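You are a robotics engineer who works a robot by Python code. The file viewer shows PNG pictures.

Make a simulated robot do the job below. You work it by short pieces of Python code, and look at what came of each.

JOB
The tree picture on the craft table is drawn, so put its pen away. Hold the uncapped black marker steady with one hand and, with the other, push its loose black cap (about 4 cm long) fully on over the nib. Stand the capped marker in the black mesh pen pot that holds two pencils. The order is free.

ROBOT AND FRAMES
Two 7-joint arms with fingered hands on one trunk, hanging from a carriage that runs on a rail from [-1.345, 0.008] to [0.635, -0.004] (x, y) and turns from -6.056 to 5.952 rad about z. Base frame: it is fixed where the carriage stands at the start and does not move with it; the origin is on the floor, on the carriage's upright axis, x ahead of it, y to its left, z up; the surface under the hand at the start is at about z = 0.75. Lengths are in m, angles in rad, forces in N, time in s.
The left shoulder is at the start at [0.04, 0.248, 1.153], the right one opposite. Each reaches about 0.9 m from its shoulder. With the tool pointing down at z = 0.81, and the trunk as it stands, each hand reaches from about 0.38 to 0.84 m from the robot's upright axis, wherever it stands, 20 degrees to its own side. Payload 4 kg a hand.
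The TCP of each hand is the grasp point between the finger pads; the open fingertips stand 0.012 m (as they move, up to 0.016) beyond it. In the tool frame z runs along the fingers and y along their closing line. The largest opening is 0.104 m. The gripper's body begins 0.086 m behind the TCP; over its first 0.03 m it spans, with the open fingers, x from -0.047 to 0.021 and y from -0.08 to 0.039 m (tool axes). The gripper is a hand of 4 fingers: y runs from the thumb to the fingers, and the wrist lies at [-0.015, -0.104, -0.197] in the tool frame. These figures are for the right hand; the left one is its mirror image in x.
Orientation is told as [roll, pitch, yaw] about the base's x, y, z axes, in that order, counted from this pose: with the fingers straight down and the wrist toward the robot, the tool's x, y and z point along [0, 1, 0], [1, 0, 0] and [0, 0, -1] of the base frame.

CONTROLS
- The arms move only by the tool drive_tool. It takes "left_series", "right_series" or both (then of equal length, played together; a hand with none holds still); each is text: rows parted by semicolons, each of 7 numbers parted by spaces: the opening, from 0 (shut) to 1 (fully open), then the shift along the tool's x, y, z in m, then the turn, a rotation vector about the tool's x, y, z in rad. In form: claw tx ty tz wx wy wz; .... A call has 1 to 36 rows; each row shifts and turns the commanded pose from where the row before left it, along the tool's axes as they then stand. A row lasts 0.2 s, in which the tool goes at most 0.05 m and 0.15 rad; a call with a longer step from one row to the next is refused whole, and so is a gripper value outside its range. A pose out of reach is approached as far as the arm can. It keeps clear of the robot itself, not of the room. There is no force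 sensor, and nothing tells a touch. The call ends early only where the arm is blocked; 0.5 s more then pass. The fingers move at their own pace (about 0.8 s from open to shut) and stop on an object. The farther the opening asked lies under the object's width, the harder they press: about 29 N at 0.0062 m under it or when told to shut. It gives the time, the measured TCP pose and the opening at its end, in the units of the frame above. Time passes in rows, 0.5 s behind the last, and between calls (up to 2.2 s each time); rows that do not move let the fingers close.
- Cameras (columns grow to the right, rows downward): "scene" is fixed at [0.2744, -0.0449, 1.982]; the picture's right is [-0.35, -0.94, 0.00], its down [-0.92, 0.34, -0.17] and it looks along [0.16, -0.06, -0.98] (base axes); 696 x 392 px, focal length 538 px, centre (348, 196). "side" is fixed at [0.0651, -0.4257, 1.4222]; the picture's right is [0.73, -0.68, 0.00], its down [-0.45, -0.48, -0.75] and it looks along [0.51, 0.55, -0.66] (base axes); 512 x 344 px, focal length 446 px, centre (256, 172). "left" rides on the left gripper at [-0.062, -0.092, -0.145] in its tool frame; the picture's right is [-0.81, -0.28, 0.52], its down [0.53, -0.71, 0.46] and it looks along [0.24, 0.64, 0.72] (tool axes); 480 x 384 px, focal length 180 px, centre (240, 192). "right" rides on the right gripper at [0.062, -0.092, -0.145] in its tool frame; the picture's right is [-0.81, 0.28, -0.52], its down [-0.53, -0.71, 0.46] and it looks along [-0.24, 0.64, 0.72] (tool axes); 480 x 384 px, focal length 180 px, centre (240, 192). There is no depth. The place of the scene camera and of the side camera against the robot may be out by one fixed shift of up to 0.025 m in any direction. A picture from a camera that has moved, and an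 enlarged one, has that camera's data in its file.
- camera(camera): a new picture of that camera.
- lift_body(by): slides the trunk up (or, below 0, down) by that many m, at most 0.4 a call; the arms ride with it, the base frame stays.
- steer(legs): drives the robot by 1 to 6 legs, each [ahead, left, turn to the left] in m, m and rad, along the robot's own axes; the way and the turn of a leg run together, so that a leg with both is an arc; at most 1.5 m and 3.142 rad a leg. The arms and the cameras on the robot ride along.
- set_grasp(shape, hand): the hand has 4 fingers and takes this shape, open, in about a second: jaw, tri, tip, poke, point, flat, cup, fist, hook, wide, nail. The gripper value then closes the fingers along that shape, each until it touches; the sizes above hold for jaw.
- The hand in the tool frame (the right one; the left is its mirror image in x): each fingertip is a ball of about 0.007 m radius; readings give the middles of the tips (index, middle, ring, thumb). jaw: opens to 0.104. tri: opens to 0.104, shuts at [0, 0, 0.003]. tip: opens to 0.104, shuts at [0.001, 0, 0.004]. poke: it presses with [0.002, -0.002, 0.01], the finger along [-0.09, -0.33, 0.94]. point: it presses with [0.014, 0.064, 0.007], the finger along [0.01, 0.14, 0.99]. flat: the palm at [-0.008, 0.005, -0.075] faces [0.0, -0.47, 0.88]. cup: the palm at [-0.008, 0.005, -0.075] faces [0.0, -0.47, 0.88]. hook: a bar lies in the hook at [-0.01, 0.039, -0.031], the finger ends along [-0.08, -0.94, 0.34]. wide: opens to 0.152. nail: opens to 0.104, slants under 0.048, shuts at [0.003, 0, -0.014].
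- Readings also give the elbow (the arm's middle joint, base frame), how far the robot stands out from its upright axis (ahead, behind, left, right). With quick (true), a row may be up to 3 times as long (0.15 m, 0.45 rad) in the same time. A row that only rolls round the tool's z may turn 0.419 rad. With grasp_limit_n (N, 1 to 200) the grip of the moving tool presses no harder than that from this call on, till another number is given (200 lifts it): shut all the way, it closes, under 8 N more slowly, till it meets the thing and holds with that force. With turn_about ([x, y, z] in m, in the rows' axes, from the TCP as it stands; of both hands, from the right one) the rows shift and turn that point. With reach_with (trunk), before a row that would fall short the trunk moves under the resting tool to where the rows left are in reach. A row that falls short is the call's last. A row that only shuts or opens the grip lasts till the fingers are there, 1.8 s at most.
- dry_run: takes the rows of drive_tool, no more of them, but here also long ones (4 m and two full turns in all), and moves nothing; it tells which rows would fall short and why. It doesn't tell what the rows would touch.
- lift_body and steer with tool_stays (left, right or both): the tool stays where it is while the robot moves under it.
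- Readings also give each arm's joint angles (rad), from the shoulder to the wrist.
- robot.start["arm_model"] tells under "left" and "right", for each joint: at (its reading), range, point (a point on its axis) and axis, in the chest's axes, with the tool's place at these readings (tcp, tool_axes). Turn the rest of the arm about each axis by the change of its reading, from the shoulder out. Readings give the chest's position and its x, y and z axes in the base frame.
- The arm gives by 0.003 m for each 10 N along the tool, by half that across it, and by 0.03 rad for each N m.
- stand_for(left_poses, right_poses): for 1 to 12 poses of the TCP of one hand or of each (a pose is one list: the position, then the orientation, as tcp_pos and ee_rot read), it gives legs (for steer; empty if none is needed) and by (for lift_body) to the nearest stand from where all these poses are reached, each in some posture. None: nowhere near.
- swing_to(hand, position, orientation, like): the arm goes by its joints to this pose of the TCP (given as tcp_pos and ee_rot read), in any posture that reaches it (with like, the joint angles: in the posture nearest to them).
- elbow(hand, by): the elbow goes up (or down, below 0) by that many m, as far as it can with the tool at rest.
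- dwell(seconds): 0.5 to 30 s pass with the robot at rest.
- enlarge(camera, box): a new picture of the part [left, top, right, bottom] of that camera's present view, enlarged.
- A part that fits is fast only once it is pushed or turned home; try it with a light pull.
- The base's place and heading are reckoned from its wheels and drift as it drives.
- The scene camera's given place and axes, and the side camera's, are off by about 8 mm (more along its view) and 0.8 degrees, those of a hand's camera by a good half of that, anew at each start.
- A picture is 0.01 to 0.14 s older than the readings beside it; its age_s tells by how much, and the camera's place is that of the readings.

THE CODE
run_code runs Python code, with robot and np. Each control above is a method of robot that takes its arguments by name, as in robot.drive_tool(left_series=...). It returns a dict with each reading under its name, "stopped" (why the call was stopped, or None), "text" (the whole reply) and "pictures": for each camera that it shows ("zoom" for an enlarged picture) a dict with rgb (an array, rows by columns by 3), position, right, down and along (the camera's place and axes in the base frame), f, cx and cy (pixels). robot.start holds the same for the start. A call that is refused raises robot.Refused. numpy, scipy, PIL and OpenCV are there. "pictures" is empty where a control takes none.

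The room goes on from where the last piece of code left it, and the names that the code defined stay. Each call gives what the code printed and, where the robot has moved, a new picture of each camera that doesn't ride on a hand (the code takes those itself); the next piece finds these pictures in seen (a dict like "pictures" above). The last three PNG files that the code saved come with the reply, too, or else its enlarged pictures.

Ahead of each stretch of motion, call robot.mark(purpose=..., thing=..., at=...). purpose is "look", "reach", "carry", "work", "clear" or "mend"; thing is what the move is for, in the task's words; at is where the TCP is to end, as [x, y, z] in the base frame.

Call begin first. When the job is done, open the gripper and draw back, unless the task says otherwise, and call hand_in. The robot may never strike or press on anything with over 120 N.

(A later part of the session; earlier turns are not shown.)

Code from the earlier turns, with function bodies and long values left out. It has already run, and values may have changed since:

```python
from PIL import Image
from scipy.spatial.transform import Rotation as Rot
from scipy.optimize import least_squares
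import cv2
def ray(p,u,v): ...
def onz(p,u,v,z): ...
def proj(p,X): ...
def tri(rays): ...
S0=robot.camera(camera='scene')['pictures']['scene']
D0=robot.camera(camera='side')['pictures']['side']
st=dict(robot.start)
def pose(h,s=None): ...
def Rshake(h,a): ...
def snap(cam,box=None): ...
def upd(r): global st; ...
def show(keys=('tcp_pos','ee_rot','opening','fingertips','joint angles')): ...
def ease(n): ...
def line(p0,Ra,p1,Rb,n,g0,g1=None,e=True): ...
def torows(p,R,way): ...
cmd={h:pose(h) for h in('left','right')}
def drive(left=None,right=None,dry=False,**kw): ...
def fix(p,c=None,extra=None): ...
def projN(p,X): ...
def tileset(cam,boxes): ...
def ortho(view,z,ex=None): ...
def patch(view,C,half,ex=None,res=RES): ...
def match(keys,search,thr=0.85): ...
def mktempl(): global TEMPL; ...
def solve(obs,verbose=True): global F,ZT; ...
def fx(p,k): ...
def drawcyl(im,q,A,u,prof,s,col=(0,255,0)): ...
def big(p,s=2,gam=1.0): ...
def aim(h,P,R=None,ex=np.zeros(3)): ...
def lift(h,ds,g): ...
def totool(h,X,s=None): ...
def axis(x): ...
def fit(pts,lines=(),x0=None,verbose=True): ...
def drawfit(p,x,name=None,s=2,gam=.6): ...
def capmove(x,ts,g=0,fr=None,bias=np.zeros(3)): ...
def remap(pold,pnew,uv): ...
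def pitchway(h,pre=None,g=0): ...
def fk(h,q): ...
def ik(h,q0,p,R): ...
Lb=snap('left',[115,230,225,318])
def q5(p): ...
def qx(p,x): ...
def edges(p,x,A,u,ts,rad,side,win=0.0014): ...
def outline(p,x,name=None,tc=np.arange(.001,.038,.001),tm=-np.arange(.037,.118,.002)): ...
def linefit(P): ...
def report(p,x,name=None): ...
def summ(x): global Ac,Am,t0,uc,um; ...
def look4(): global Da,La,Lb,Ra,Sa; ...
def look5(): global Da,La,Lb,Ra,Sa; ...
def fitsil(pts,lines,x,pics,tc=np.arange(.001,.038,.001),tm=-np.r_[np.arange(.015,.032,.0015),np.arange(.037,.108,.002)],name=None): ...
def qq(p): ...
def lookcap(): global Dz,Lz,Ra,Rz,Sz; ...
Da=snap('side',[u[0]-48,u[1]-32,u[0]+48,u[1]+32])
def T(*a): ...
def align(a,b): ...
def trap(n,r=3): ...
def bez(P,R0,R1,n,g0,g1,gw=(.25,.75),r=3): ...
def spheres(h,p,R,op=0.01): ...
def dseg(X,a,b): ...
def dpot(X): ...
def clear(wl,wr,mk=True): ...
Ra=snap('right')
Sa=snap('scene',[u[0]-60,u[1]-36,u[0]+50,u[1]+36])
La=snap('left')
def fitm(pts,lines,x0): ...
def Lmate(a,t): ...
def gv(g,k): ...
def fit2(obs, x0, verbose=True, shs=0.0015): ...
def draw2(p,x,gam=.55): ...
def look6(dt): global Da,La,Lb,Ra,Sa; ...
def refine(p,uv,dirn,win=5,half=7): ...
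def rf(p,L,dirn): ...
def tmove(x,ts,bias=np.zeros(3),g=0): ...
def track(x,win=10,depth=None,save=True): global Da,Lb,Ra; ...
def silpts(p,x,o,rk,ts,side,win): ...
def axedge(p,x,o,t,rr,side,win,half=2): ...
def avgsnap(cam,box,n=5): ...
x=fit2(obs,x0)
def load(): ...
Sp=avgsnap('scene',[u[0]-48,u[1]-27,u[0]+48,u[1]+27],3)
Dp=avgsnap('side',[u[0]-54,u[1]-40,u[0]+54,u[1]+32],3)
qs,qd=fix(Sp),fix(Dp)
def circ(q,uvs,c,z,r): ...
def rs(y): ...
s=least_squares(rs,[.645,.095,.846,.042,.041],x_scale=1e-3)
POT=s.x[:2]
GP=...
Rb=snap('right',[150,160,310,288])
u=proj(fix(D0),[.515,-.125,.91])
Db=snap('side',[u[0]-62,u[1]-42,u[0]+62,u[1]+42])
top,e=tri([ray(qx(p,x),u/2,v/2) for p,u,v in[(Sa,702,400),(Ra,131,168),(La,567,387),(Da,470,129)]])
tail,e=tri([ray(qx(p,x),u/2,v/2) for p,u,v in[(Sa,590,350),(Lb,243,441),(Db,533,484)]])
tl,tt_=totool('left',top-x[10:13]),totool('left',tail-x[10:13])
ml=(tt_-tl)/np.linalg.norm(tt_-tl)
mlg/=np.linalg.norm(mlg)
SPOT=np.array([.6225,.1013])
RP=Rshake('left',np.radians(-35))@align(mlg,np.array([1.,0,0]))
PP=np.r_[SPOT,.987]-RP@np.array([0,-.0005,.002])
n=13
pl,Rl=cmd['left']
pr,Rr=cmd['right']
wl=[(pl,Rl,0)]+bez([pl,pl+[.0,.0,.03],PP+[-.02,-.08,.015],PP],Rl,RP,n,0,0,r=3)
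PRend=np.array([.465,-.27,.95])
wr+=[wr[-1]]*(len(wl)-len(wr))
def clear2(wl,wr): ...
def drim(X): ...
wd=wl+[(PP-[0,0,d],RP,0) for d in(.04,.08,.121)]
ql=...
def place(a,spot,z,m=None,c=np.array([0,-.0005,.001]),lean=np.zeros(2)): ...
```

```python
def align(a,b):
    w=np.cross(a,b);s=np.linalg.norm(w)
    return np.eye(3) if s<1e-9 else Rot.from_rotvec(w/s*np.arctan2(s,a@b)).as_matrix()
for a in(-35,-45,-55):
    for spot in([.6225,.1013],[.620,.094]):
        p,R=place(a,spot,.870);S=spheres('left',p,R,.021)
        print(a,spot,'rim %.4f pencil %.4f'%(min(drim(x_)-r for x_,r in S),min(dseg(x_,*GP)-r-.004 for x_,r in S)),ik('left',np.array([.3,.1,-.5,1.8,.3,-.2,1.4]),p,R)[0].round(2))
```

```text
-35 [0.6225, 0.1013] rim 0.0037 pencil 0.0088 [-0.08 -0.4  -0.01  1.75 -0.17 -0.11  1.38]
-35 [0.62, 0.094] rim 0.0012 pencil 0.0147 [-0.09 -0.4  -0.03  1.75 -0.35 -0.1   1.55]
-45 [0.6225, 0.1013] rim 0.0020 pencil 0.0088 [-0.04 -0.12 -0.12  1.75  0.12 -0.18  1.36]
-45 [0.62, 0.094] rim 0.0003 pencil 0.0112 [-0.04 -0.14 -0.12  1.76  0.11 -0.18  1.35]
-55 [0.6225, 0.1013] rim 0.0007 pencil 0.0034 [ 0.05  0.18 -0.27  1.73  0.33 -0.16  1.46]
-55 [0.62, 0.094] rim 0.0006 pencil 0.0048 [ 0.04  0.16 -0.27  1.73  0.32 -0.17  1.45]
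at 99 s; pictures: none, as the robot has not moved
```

```python
SPOT=np.array([.6225,.100]);PP,RP=place(-42,SPOT,.985)
n=12
wl=[(pl,Rl,0)]+bez([pl,pl+[.0,.0,.03],PP+[-.02,-.08,.02],PP],Rl,RP,n,0,0,r=3);wr=wr[:len(wl)]
robot.mark(purpose='carry',thing='capped marker',at=[float(v) for v in PP])
r=drive(left=wl,right=wr);show();print(st['left_elbow'],st['right_elbow'],st['chest position'])
def lookpot():
    global Sa,Da,La,Lb,Ra
    m=pose('left')[0]
    u=proj(fix(S0),[.63,.1,(m[2]+.80)/2]);Sa=snap('scene',[u[0]-56,u[1]-32,u[0]+56,u[1]+31])
    u=proj(fix(D0),[.63,.1,(m[2]+.78)/2]);Da=snap('side',[u[0]-90,u[1]-60,u[0]+90,u[1]+61])
    La=snap('left');R_=snap('right');u=proj(fix(R_),[.63,.1,(m[2]+.78)/2]);print(u)
    u=np.clip(u,[75,60],[405,324]);Ra=snap('right',[u[0]-75,u[1]-60,u[0]+75,u[1]+60])
    Image.fromarray(big(Sa,2,.65)).save('a.png');Image.fromarray(big(Da,2,.65)).save('b.png');Image.fromarray(np.hstack([big(La,2,.65),big(Ra,2,.65)])).save('c.png')
lookpot()
```

```text
left pos [0.6258 0.1018 0.9834] err [ 0.0037  0.0008 -0.0016] roterr [ 0.001  -0.0002 -0.0016] open 0.0088
right pos [ 0.4661 -0.2713  0.9513] err [ 0.0011 -0.0013  0.0013] roterr [-0.0001 -0.0041  0.002 ] open 0.0987
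t 103.3 stopped None
t 103.3 stopped None
  left tcp_pos [0.6258, 0.1018, 0.9834]
  left ee_rot [-1.58, 0.033, 0.836]
  left opening 0.0088
  left fingertips [[-0.0091, 0.0109, 0.0042], [0.0094, 0.0112, 0.0041], [0.0254, -0.0041, -0.0655], [-0.0003, -0.0124, 0.0028]]
  left joint angles [0.058, -0.075, -0.211, 1.988, -0.262, -0.51, 1.772]
  right tcp_pos [0.4661, -0.2713, 0.9513]
  right ee_rot [1.562, -0.101, -1.01]
  right opening 0.0987
  right fingertips [[0.0089, 0.058, 0.0029], [-0.0093, 0.0585, 0.0041], [-0.0252, -0.0068, -0.0549], [0.0008, -0.0598, 0.0023]]
  right joint angles [-0.569, 0.379, 0.026, 2.389, -0.834, -0.377, 2.613]
[0.0894, 0.2179, 0.8304] [-0.0974, -0.3689, 0.884] [-0.0003, -0.0004, 1.1527]
[113.1515 429.7851]
at 103 s; pictures: scene, side, a.png, b.png, c.png
```

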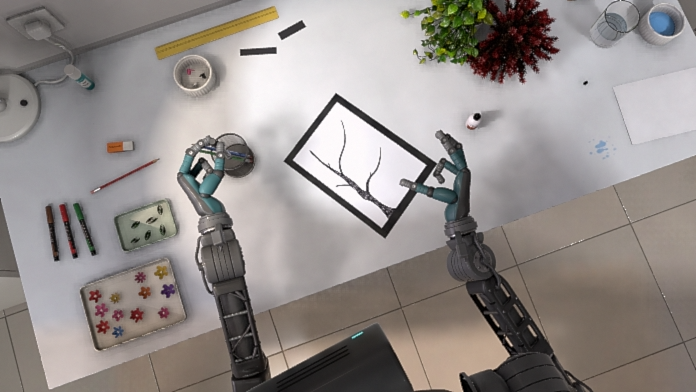

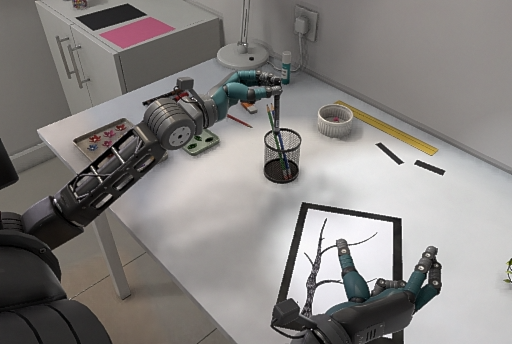

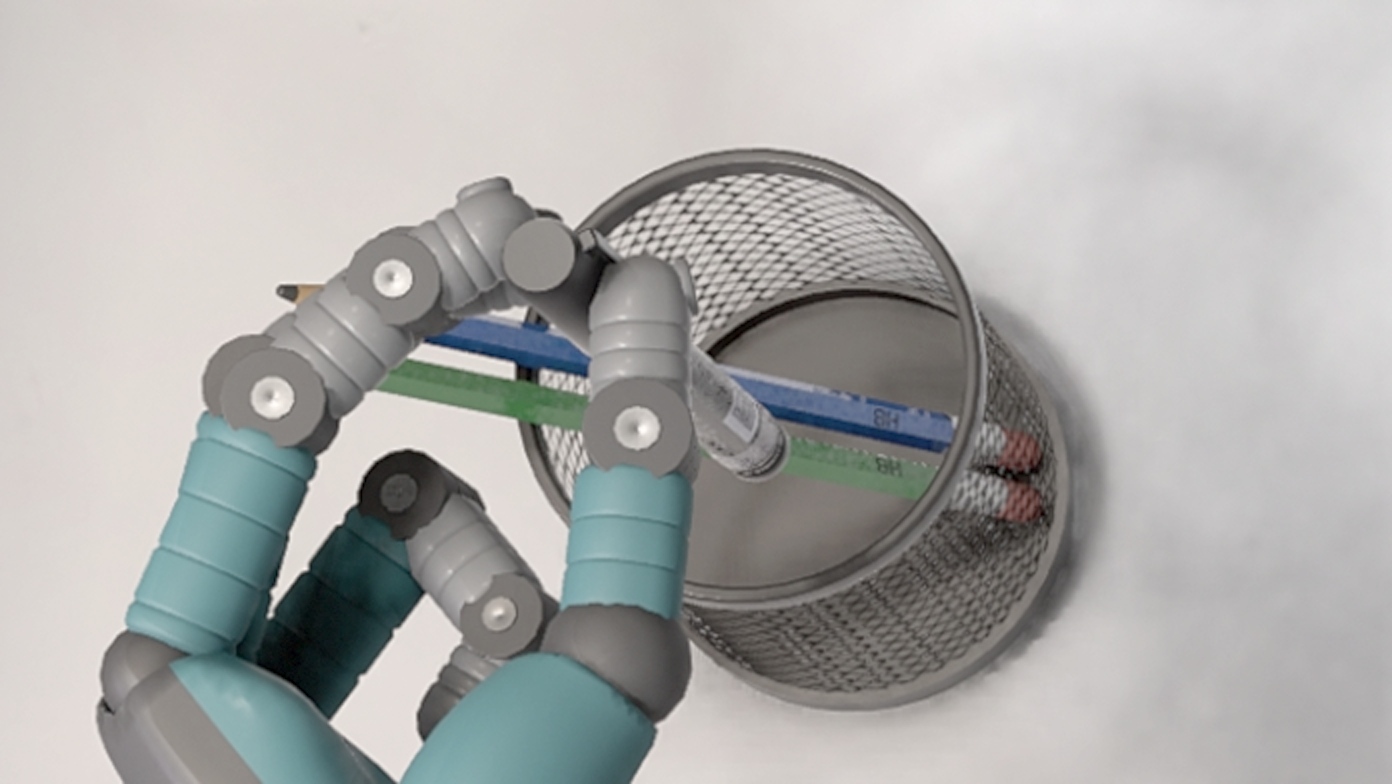

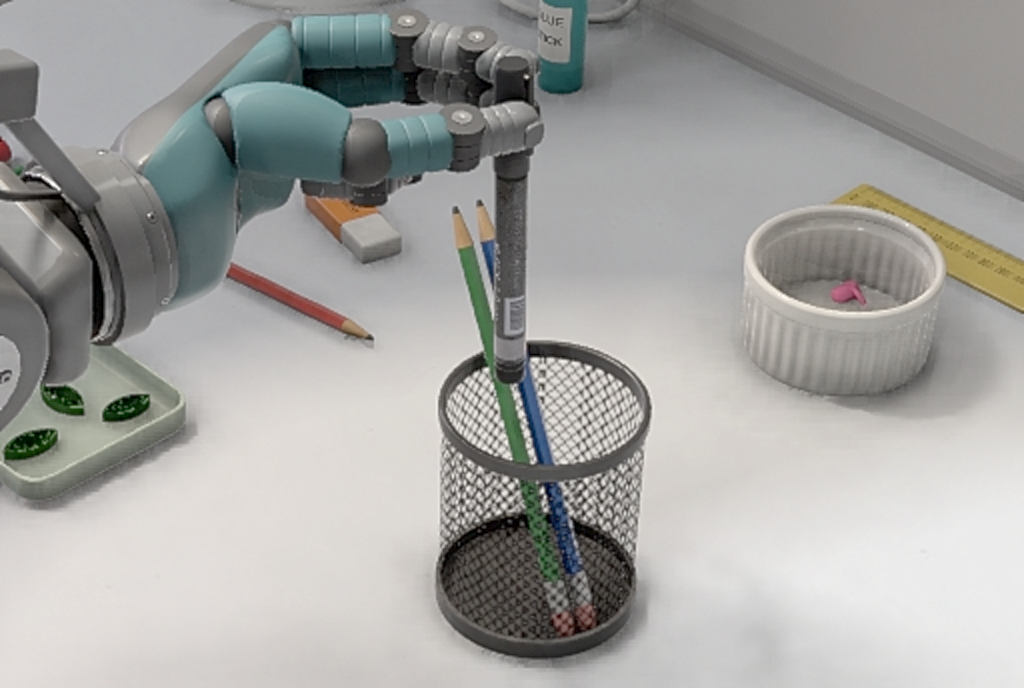

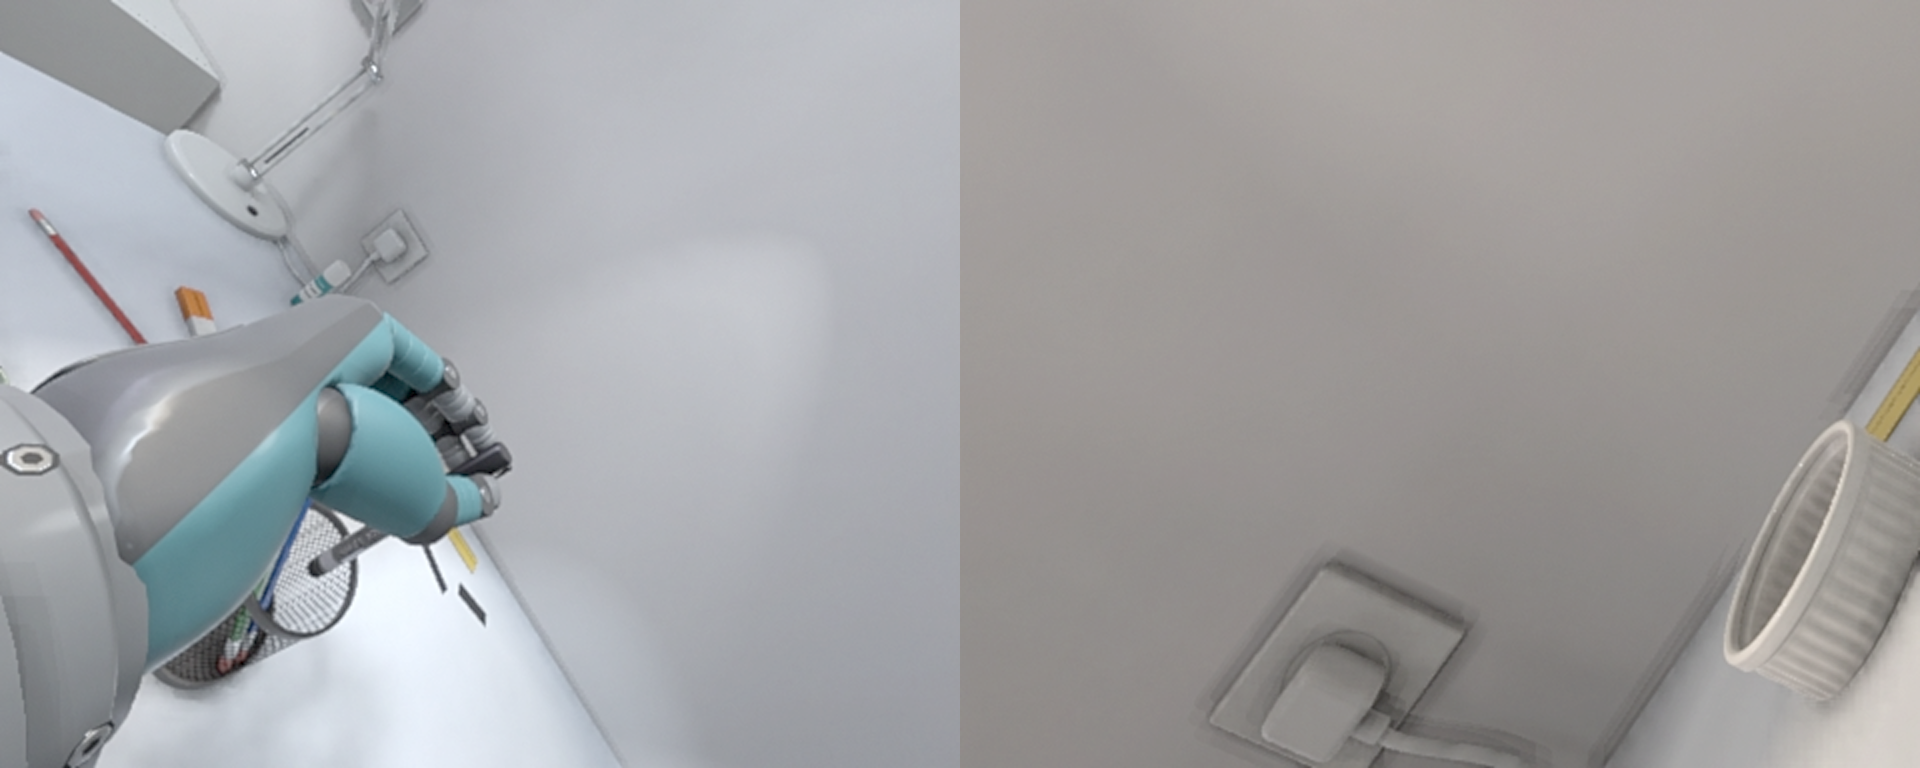

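```python
top,e=T((Sa,540,255),(Da,511,66));print('top',top,e,totool('left',top))
tail,e=T((Sa,763,453),(Da,510,375));print('tail',tail,e,totool('left',tail),np.linalg.norm(top-tail))
t2,e=T((Sa,763,453),(Da,510,375),(La,314,570));print(t2,e)
print((top-tail)/np.linalg.norm(top-tail), tail[:2]-POT)
Lz=snap('left',[205,195,285,259]);Image.fromarray(big(Lz,2,.55)).save('a.png')
```

```text
top [0.6253 0.1007 0.9997] [0.0006 0.0006] [-0.0162 -0.0016  0.0005]
tail [0.6232 0.0942 0.8735] [0.0001 0.0001] [ 0.1101 -0.0037  0.0021] 0.12632202822539224
[0.6247 0.0962 0.8701] [0.0016 0.0014 0.0016]
[0.0169 0.0517 0.9985] [-0.0214 -0.0011]
at 103 s; pictures: a.png
```

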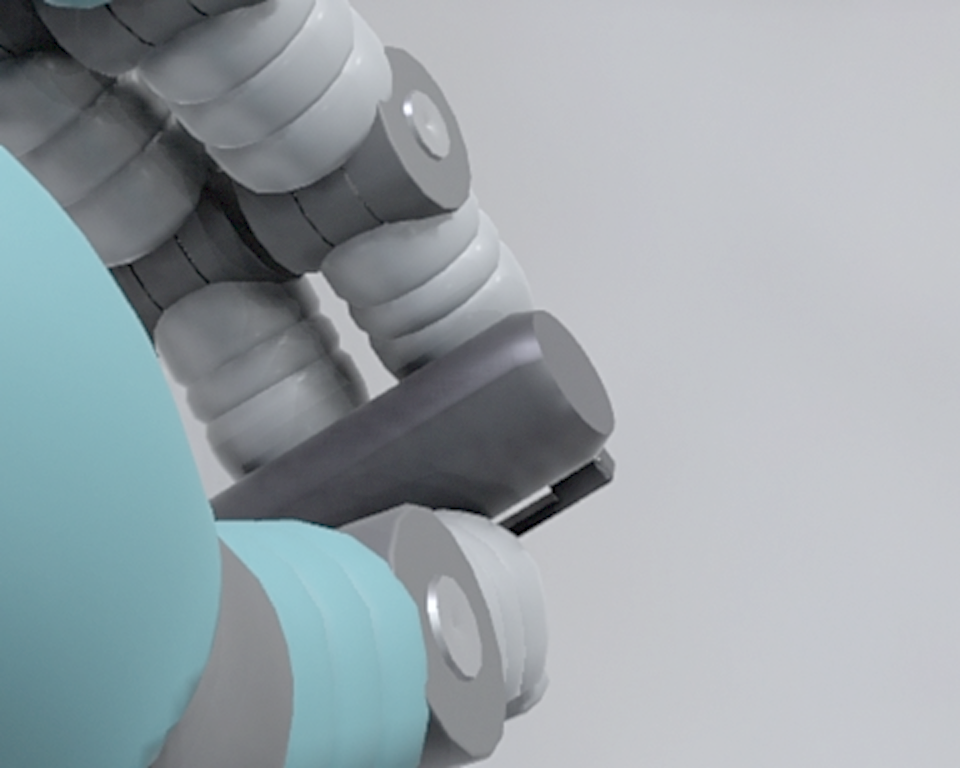

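```python
p0,Rc=cmd['left'];d=np.array([-.002,.000,.874-pose('left')[0][2]]);pn=p0+d
way=[(p0+d*np.array([min(1,u*3),1,u]),Rc,0) for u in trap(8,3)]
for w in way[-3:]:
    S=spheres('left',w[0]+pose('left')[0]-p0,w[1],.01);print('rim %.4f pencil %.4f table %.3f'%(min(drim(x_)-r for x_,r in S),min(dseg(x_,*GP)-r-.004 for x_,r in S),min(x_[2]-r-.751 for x_,r in S)))
robot.mark(purpose='carry',thing='capped marker into the pen pot',at=[float(v) for v in pose('left')[0]+d])
r=drive(left=way);show();print(st['left_elbow'])
u=proj(fix(S0),[.63,.11,.83]);Sa=snap('scene',[u[0]-56,u[1]-32,u[0]+56,u[1]+31]);u=proj(fix(D0),[.63,.1,.82]);Da=snap('side',[u[0]-66,u[1]-44,u[0]+66,u[1]+45]);La=snap('left',[105,170,285,314])
Image.fromarray(big(Sa,2,.65)).save('a.png');Image.fromarray(big(Da,2,.6)).save('b.png');Image.fromarray(big(La,2,.6)).save('c.png')
```

```text
rim 0.0219 pencil 0.0175 table 0.072
rim 0.0110 pencil 0.0144 table 0.060
rim 0.0051 pencil 0.0133 table 0.054
left pos [0.6191 0.1027 0.8727] err [-0.001   0.0017 -0.0029] roterr [ 0.0031  0.0006 -0.0017] open 0.0088
t 105.3 stopped None
t 105.3 stopped None
  left tcp_pos [0.6191, 0.1027, 0.8727]
  left ee_rot [-1.578, 0.032, 0.836]
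  left opening 0.0088
  left fingertips [[-0.0091, 0.0109, 0.0042], [0.0094, 0.0112, 0.0041], [0.0254, -0.0041, -0.0655], [-0.0003, -0.0124, 0.0028]]
  left joint angles [-0.031, -0.03, -0.22, 1.77, -0.623, -0.225, 2.176]
  right tcp_pos [0.4659, -0.2709, 0.9511]
  right ee_rot [1.562, -0.099, -1.01]
  right opening 0.0987
  right fingertips [[0.0089, 0.058, 0.0029], [-0.0093, 0.0585, 0.0041], [-0.0252, -0.0068, -0.0549], [0.0008, -0.0598, 0.0023]]
  right joint angles [-0.571, 0.379, 0.024, 2.388, -0.836, -0.375, 2.613]
[0.059, 0.2305, 0.8281]
at 105 s; pictures: scene, side, a.png, b.png, c.png
```

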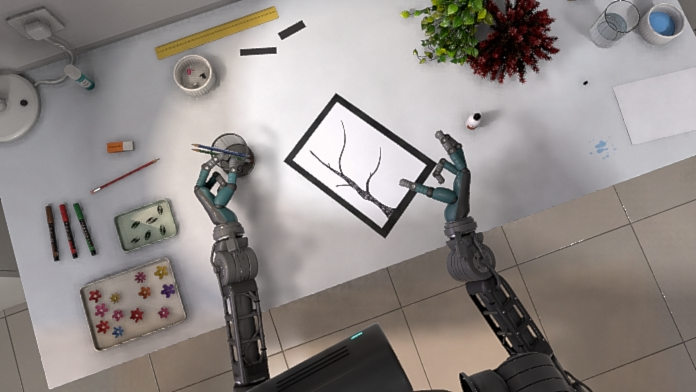

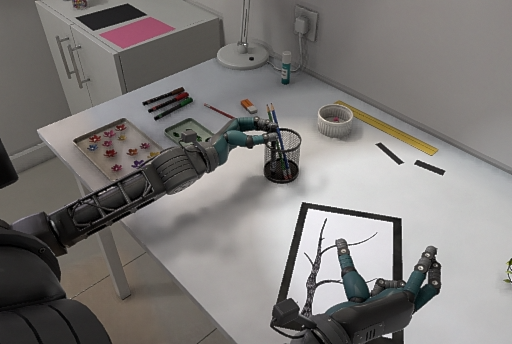

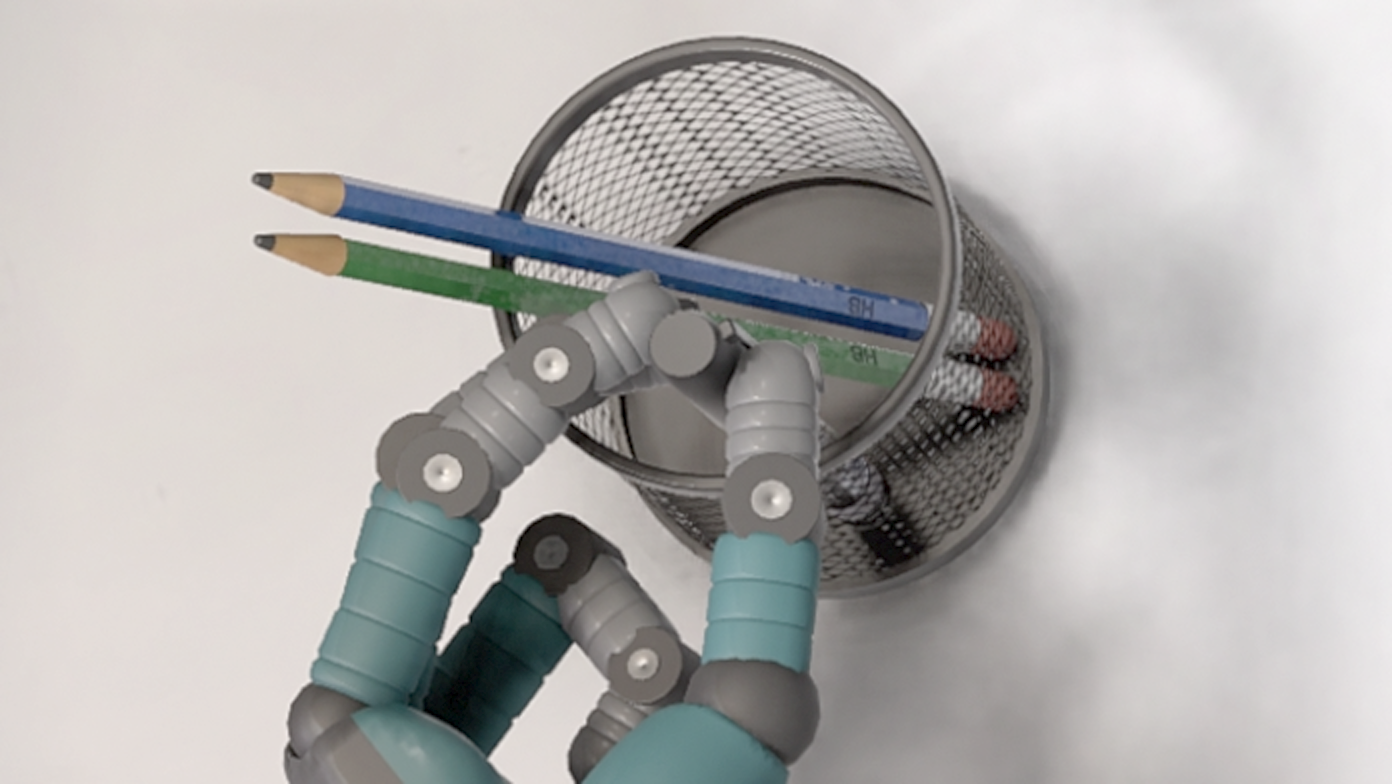

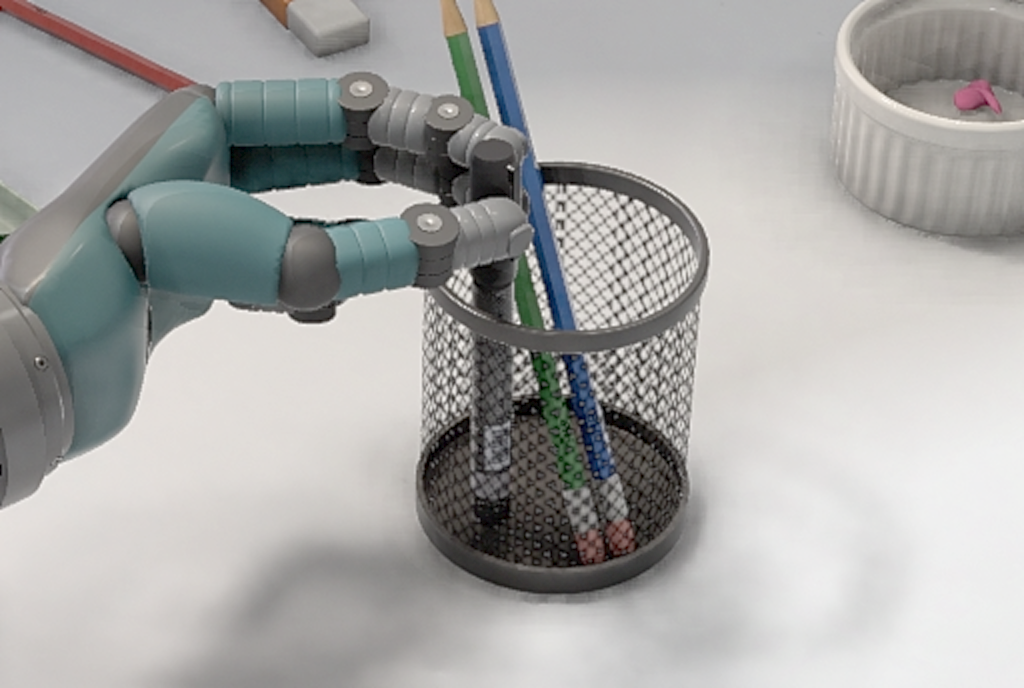

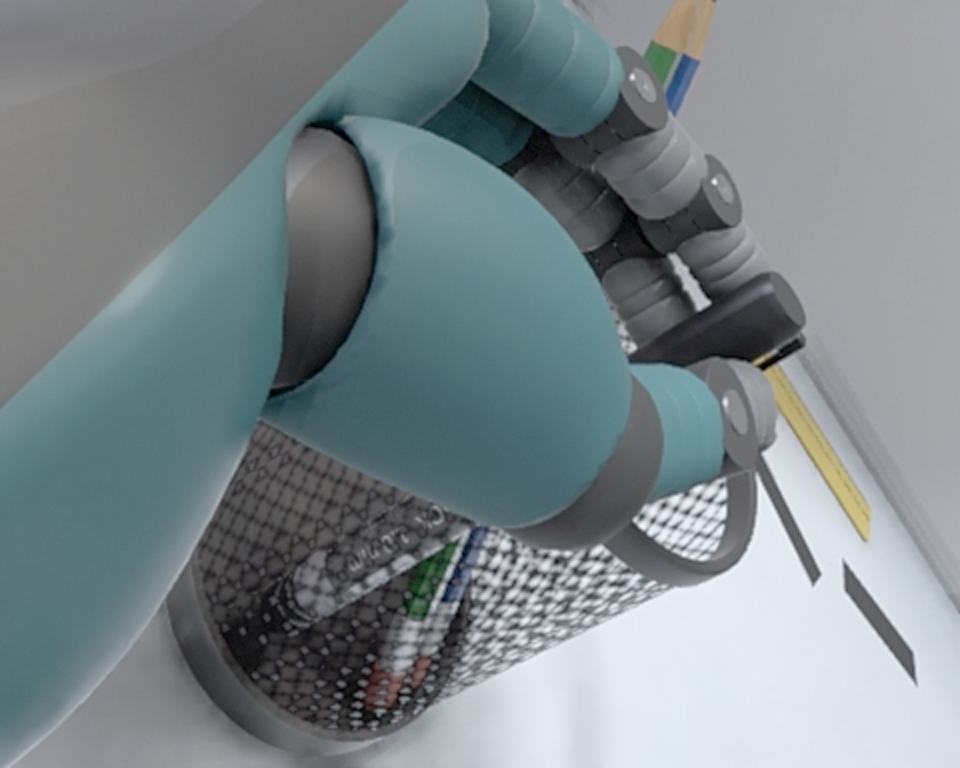

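```python
p0,Rc=cmd['left'];pn=p0+[.0015,0,-.002]
robot.mark(purpose='clear',thing='capped marker in the pen pot',at=[float(v) for v in pose('left')[0]+[.0015,0,-.002]])
r=drive(left=[(pn,Rc,0),(pn,Rc,.23),(pn,Rc,.23)]);show()
def lookend():
    global Sa,Da,La
    u=proj(fix(S0),[.63,.11,.83]);Sa=snap('scene',[u[0]-56,u[1]-32,u[0]+56,u[1]+31]);u=proj(fix(D0),[.63,.1,.82]);Da=snap('side',[u[0]-66,u[1]-44,u[0]+66,u[1]+45]);La=snap('left',[105,170,285,314])
    Image.fromarray(big(Sa,2,.65)).save('a.png');Image.fromarray(big(Da,2,.6)).save('b.png');Image.fromarray(big(La,2,.6)).save('c.png')
lookend()
```

```text
left pos [0.6215 0.1028 0.8703] err [-0.0001  0.0018 -0.0033] roterr [ 0.0017 -0.0009 -0.0016] open 0.0245
t 106.7 stopped None
t 106.7 stopped None
  left tcp_pos [0.6215, 0.1028, 0.8703]
  left ee_rot [-1.58, 0.032, 0.836]
  left opening 0.0245
  left fingertips [[-0.0089, 0.0186, 0.0045], [0.0076, 0.0191, 0.0038], [0.0258, -0.0068, -0.0555], [-0.0003, -0.0194, 0.0033]]
  left joint angles [-0.028, -0.031, -0.216, 1.763, -0.621, -0.22, 2.175]
  right tcp_pos [0.466, -0.271, 0.9512]
  right ee_rot [1.562, -0.099, -1.01]
  right opening 0.0987
  right fingertips [[0.0089, 0.058, 0.0029], [-0.0093, 0.0585, 0.0041], [-0.0252, -0.0068, -0.0549], [0.0008, -0.0598, 0.0023]]
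  right joint angles [-0.571, 0.379, 0.024, 2.388, -0.836, -0.375, 2.613]
at 107 s; pictures: scene, side, a.png, b.png, c.png
```

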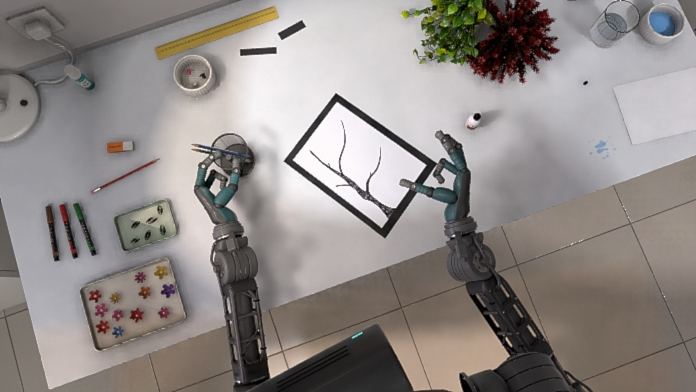

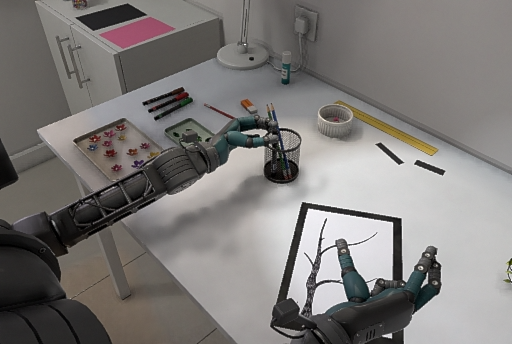

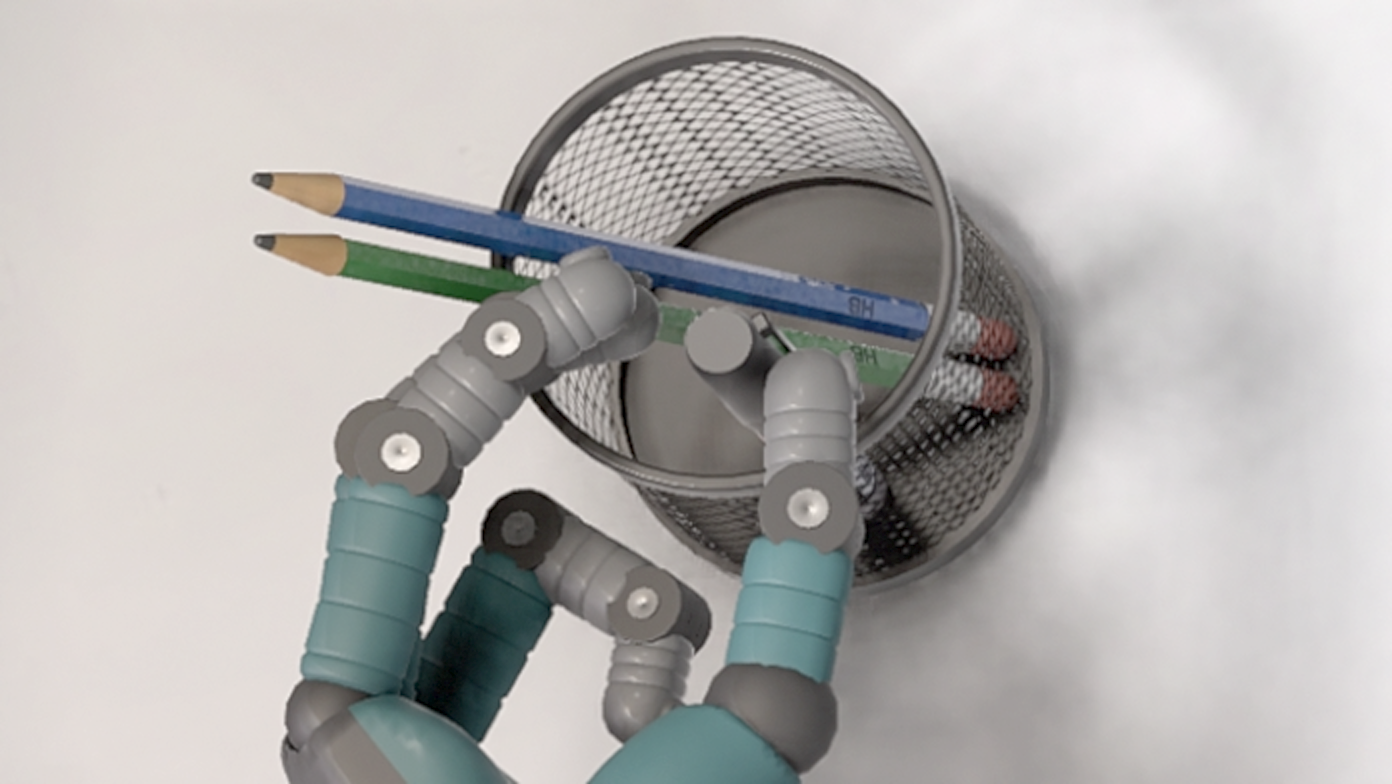

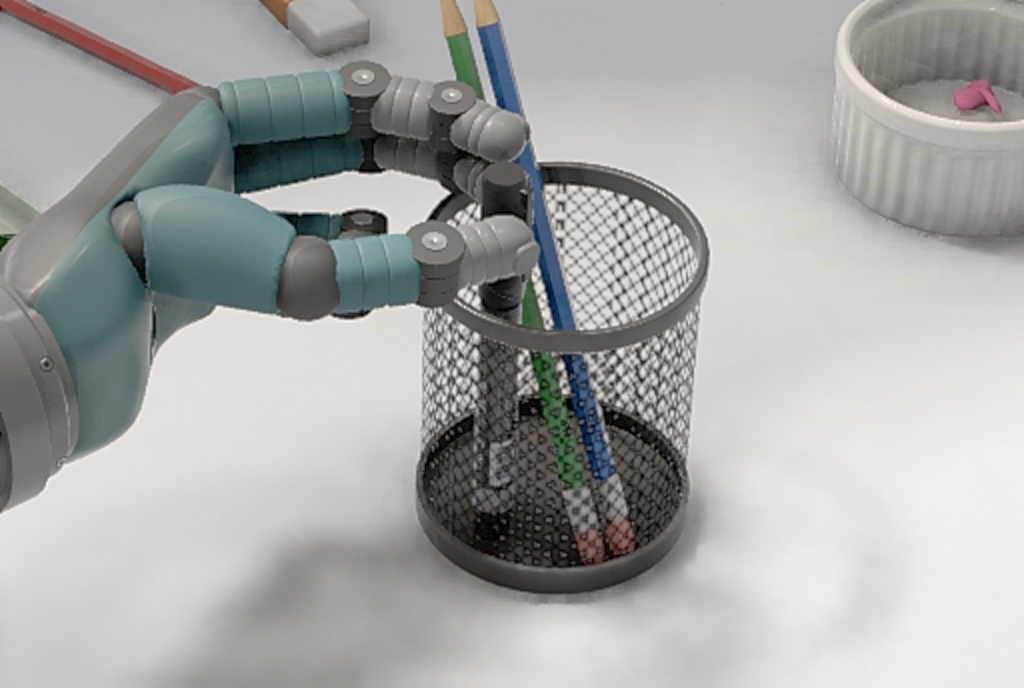

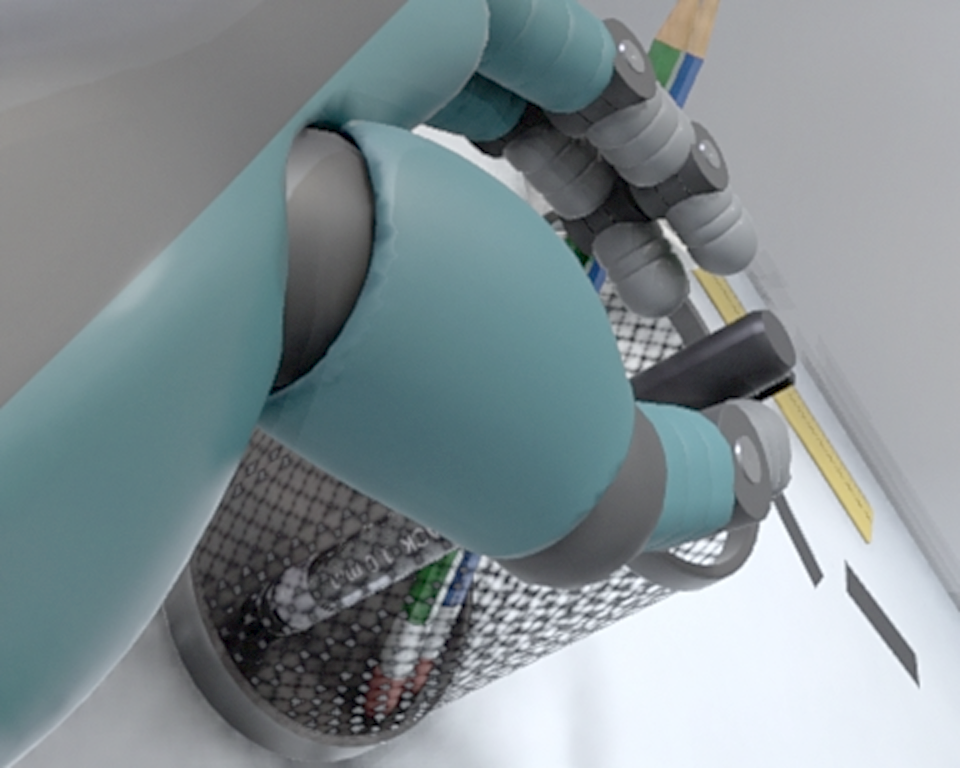

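```python
p0,Rc=cmd['left'];pe=np.array([.525,.19,.975])
way=[(p0+[0,0,.008],Rc,.23),(p0+[0,0,.024],Rc,.23),(p0+[0,0,.044],Rc,.23)]
pa=way[-1][0]
for u,g in zip([.14,.32,.52,.72,.88,.97,1],[.23,.3,.5,.75,1,1,1]):
    way.append(((1-u)**2*pa+2*u*(1-u)*(pa+[-.02,.0,.06])+u*u*pe,Rc,g))
for w in way:
    S=spheres('left',w[0]+pose('left')[0]-p0,w[1],w[2]*.104);print('rim %.4f pencil %.4f'%(min(drim(x_)-r for x_,r in S),min(dseg(x_,*GP)-r-.004 for x_,r in S)),end='; ')
robot.mark(purpose='clear',thing='capped marker in the pen pot',at=[float(v) for v in pe])
r=drive(left=way);show();lookend()
```

```text
rim 0.0104 pencil 0.0118; rim 0.0247 pencil 0.0147; rim 0.0369 pencil 0.0211; rim 0.0522 pencil 0.0323; rim 0.0733 pencil 0.0454; rim 0.0951 pencil 0.0565; rim 0.1148 pencil 0.0734; rim 0.1362 pencil 0.0959; rim 0.1493 pencil 0.1128; rim 0.1541 pencil 0.1188; left pos [0.5262 0.1912 0.9755] err [0.0012 0.0012 0.0005] roterr [ 0.0017 -0.0009 -0.0016] open 0.0975
t 109.4 stopped None
t 109.4 stopped None
  left tcp_pos [0.5262, 0.1912, 0.9755]
  left ee_rot [-1.58, 0.032, 0.836]
  left opening 0.0975
  left fingertips [[-0.0095, 0.0591, 0.0027], [0.0093, 0.0588, 0.0045], [0.0258, -0.0068, -0.0555], [-0.0008, -0.0602, 0.0004]]
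  left joint angles [-0.232, 0.447, -0.182, 2.309, -0.382, -0.529, 2.325]
  right tcp_pos [0.4661, -0.2711, 0.9512]
  right ee_rot [1.562, -0.099, -1.01]
  right opening 0.0987
  right fingertips [[0.0089, 0.058, 0.0029], [-0.0093, 0.0585, 0.0041], [-0.0252, -0.0068, -0.0549], [0.0008, -0.0598, 0.0023]]
  right joint angles [-0.571, 0.38, 0.024, 2.389, -0.834, -0.377, 2.613]
at 110 s; pictures: scene, side, a.png, b.png, c.png
```

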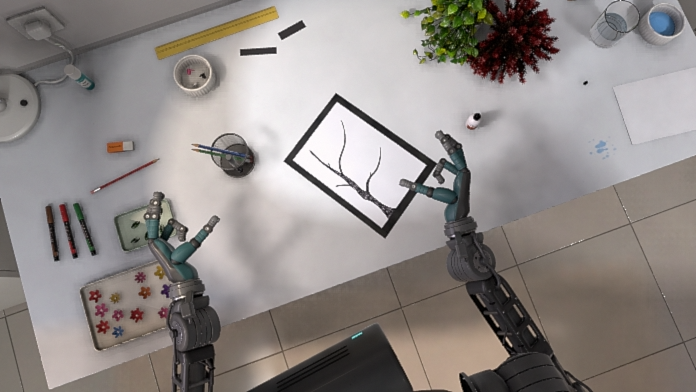

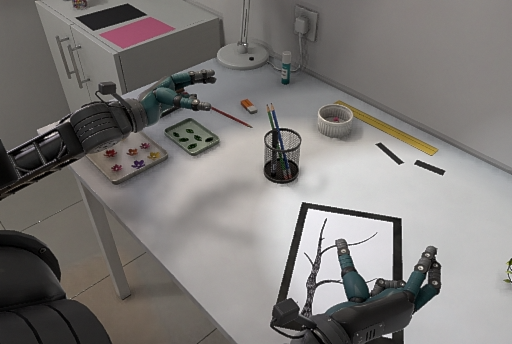

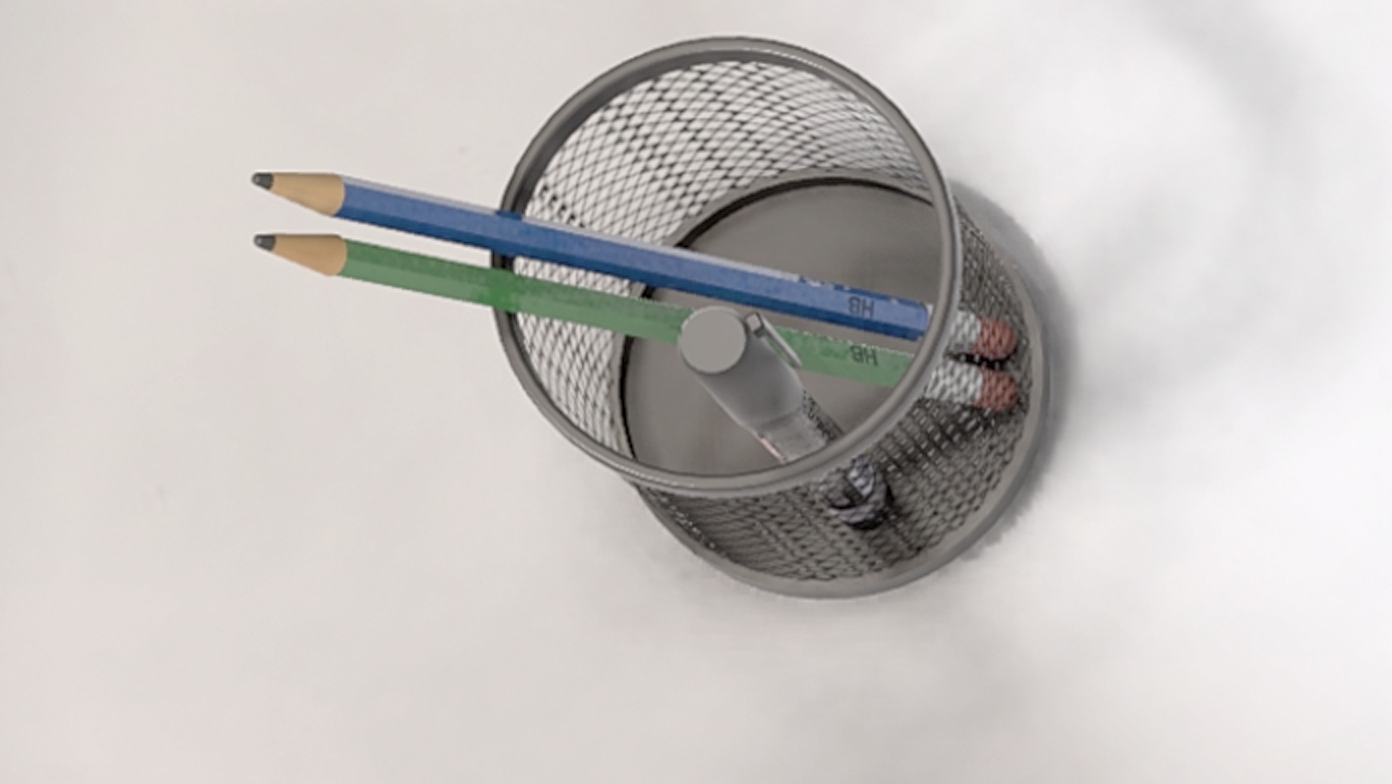

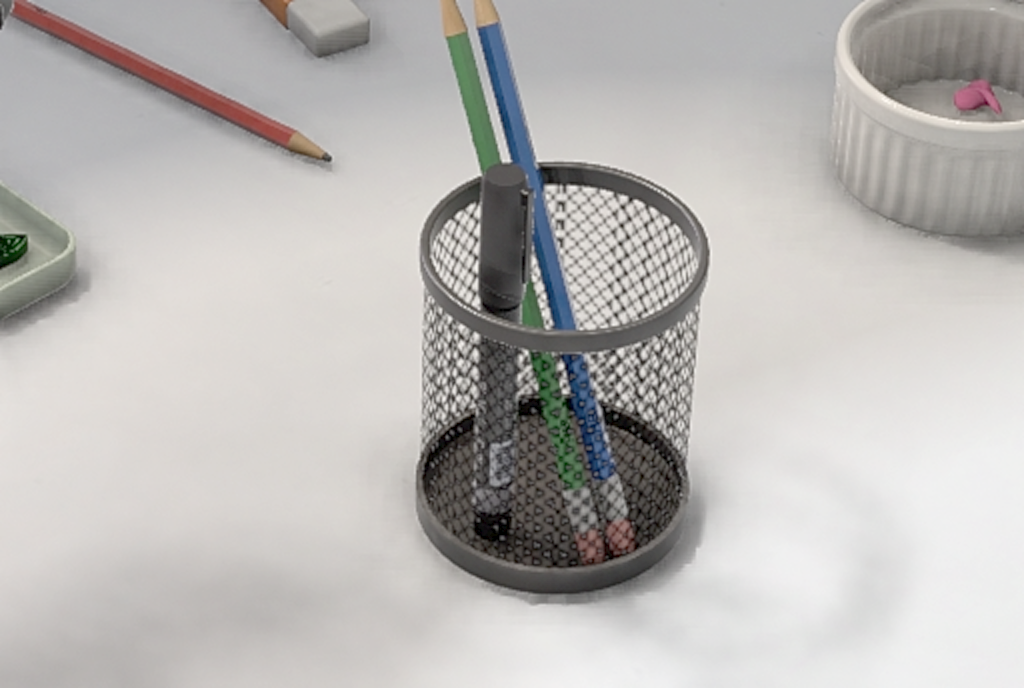

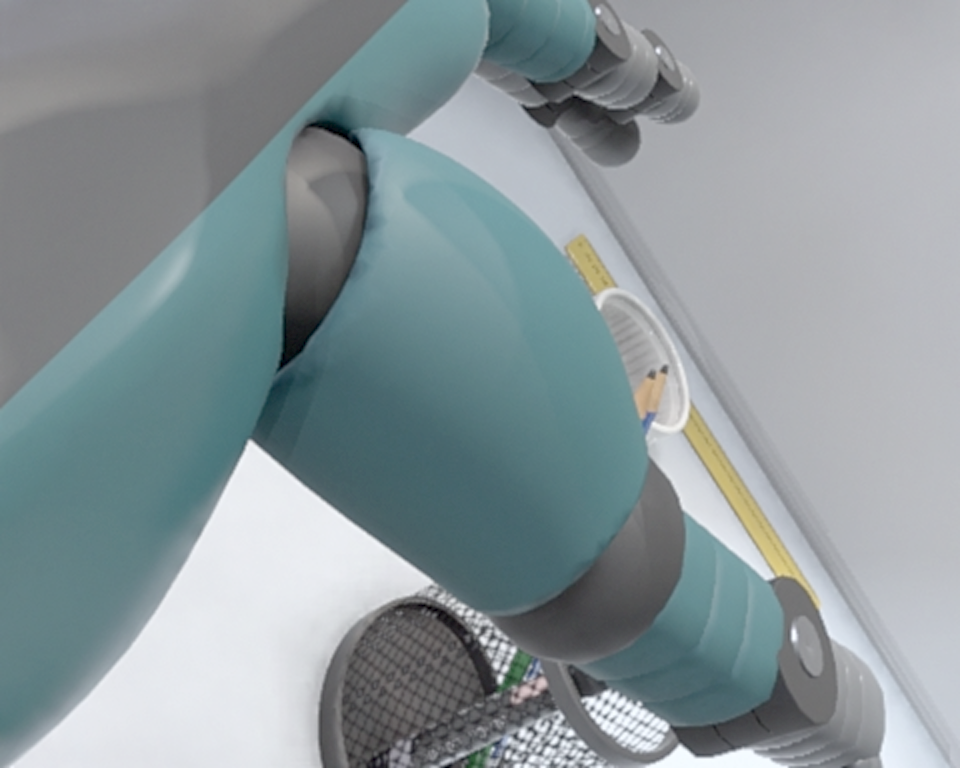

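```python
top,e=T((Sa,714,341),(Da,504,180));tail,e2=T((Sa,862,504),(Da,492,532));print(top,e,tail,e2,np.linalg.norm(top-tail),np.degrees(np.arccos((top-tail)[2]/np.linalg.norm(top-tail))))
u=proj(fix(D0),top-[0,0,.028]);Dz=avgsnap('side',[u[0]-27,u[1]-18,u[0]+27,u[1]+18],5);Image.fromarray(big(Dz,2,.45)).save('a.png')
Se=snap('scene');s0=robot.start['pictures']['scene']['rgb'] if 'scene' in robot.start['pictures'] else S0['rgb']
Image.fromarray(cv2.resize(np.vstack([s0,Se['rgb']]),None,fx=1.6,fy=1.6,interpolation=cv2.INTER_CUBIC)).save('b.png')
Image.fromarray(cv2.resize(np.clip(np.abs(s0.astype(int)-Se['rgb'])*3,0,255).astype(np.uint8),None,fx=2,fy=2)).save('c.png')
```

```text
[0.6215 0.0972 0.8824] [0.0004 0.0004] [0.6217 0.0975 0.7533] [0. 0.] 0.12906138897993452 0.1688109951153651
at 112 s; pictures: a.png, b.png, c.png
```

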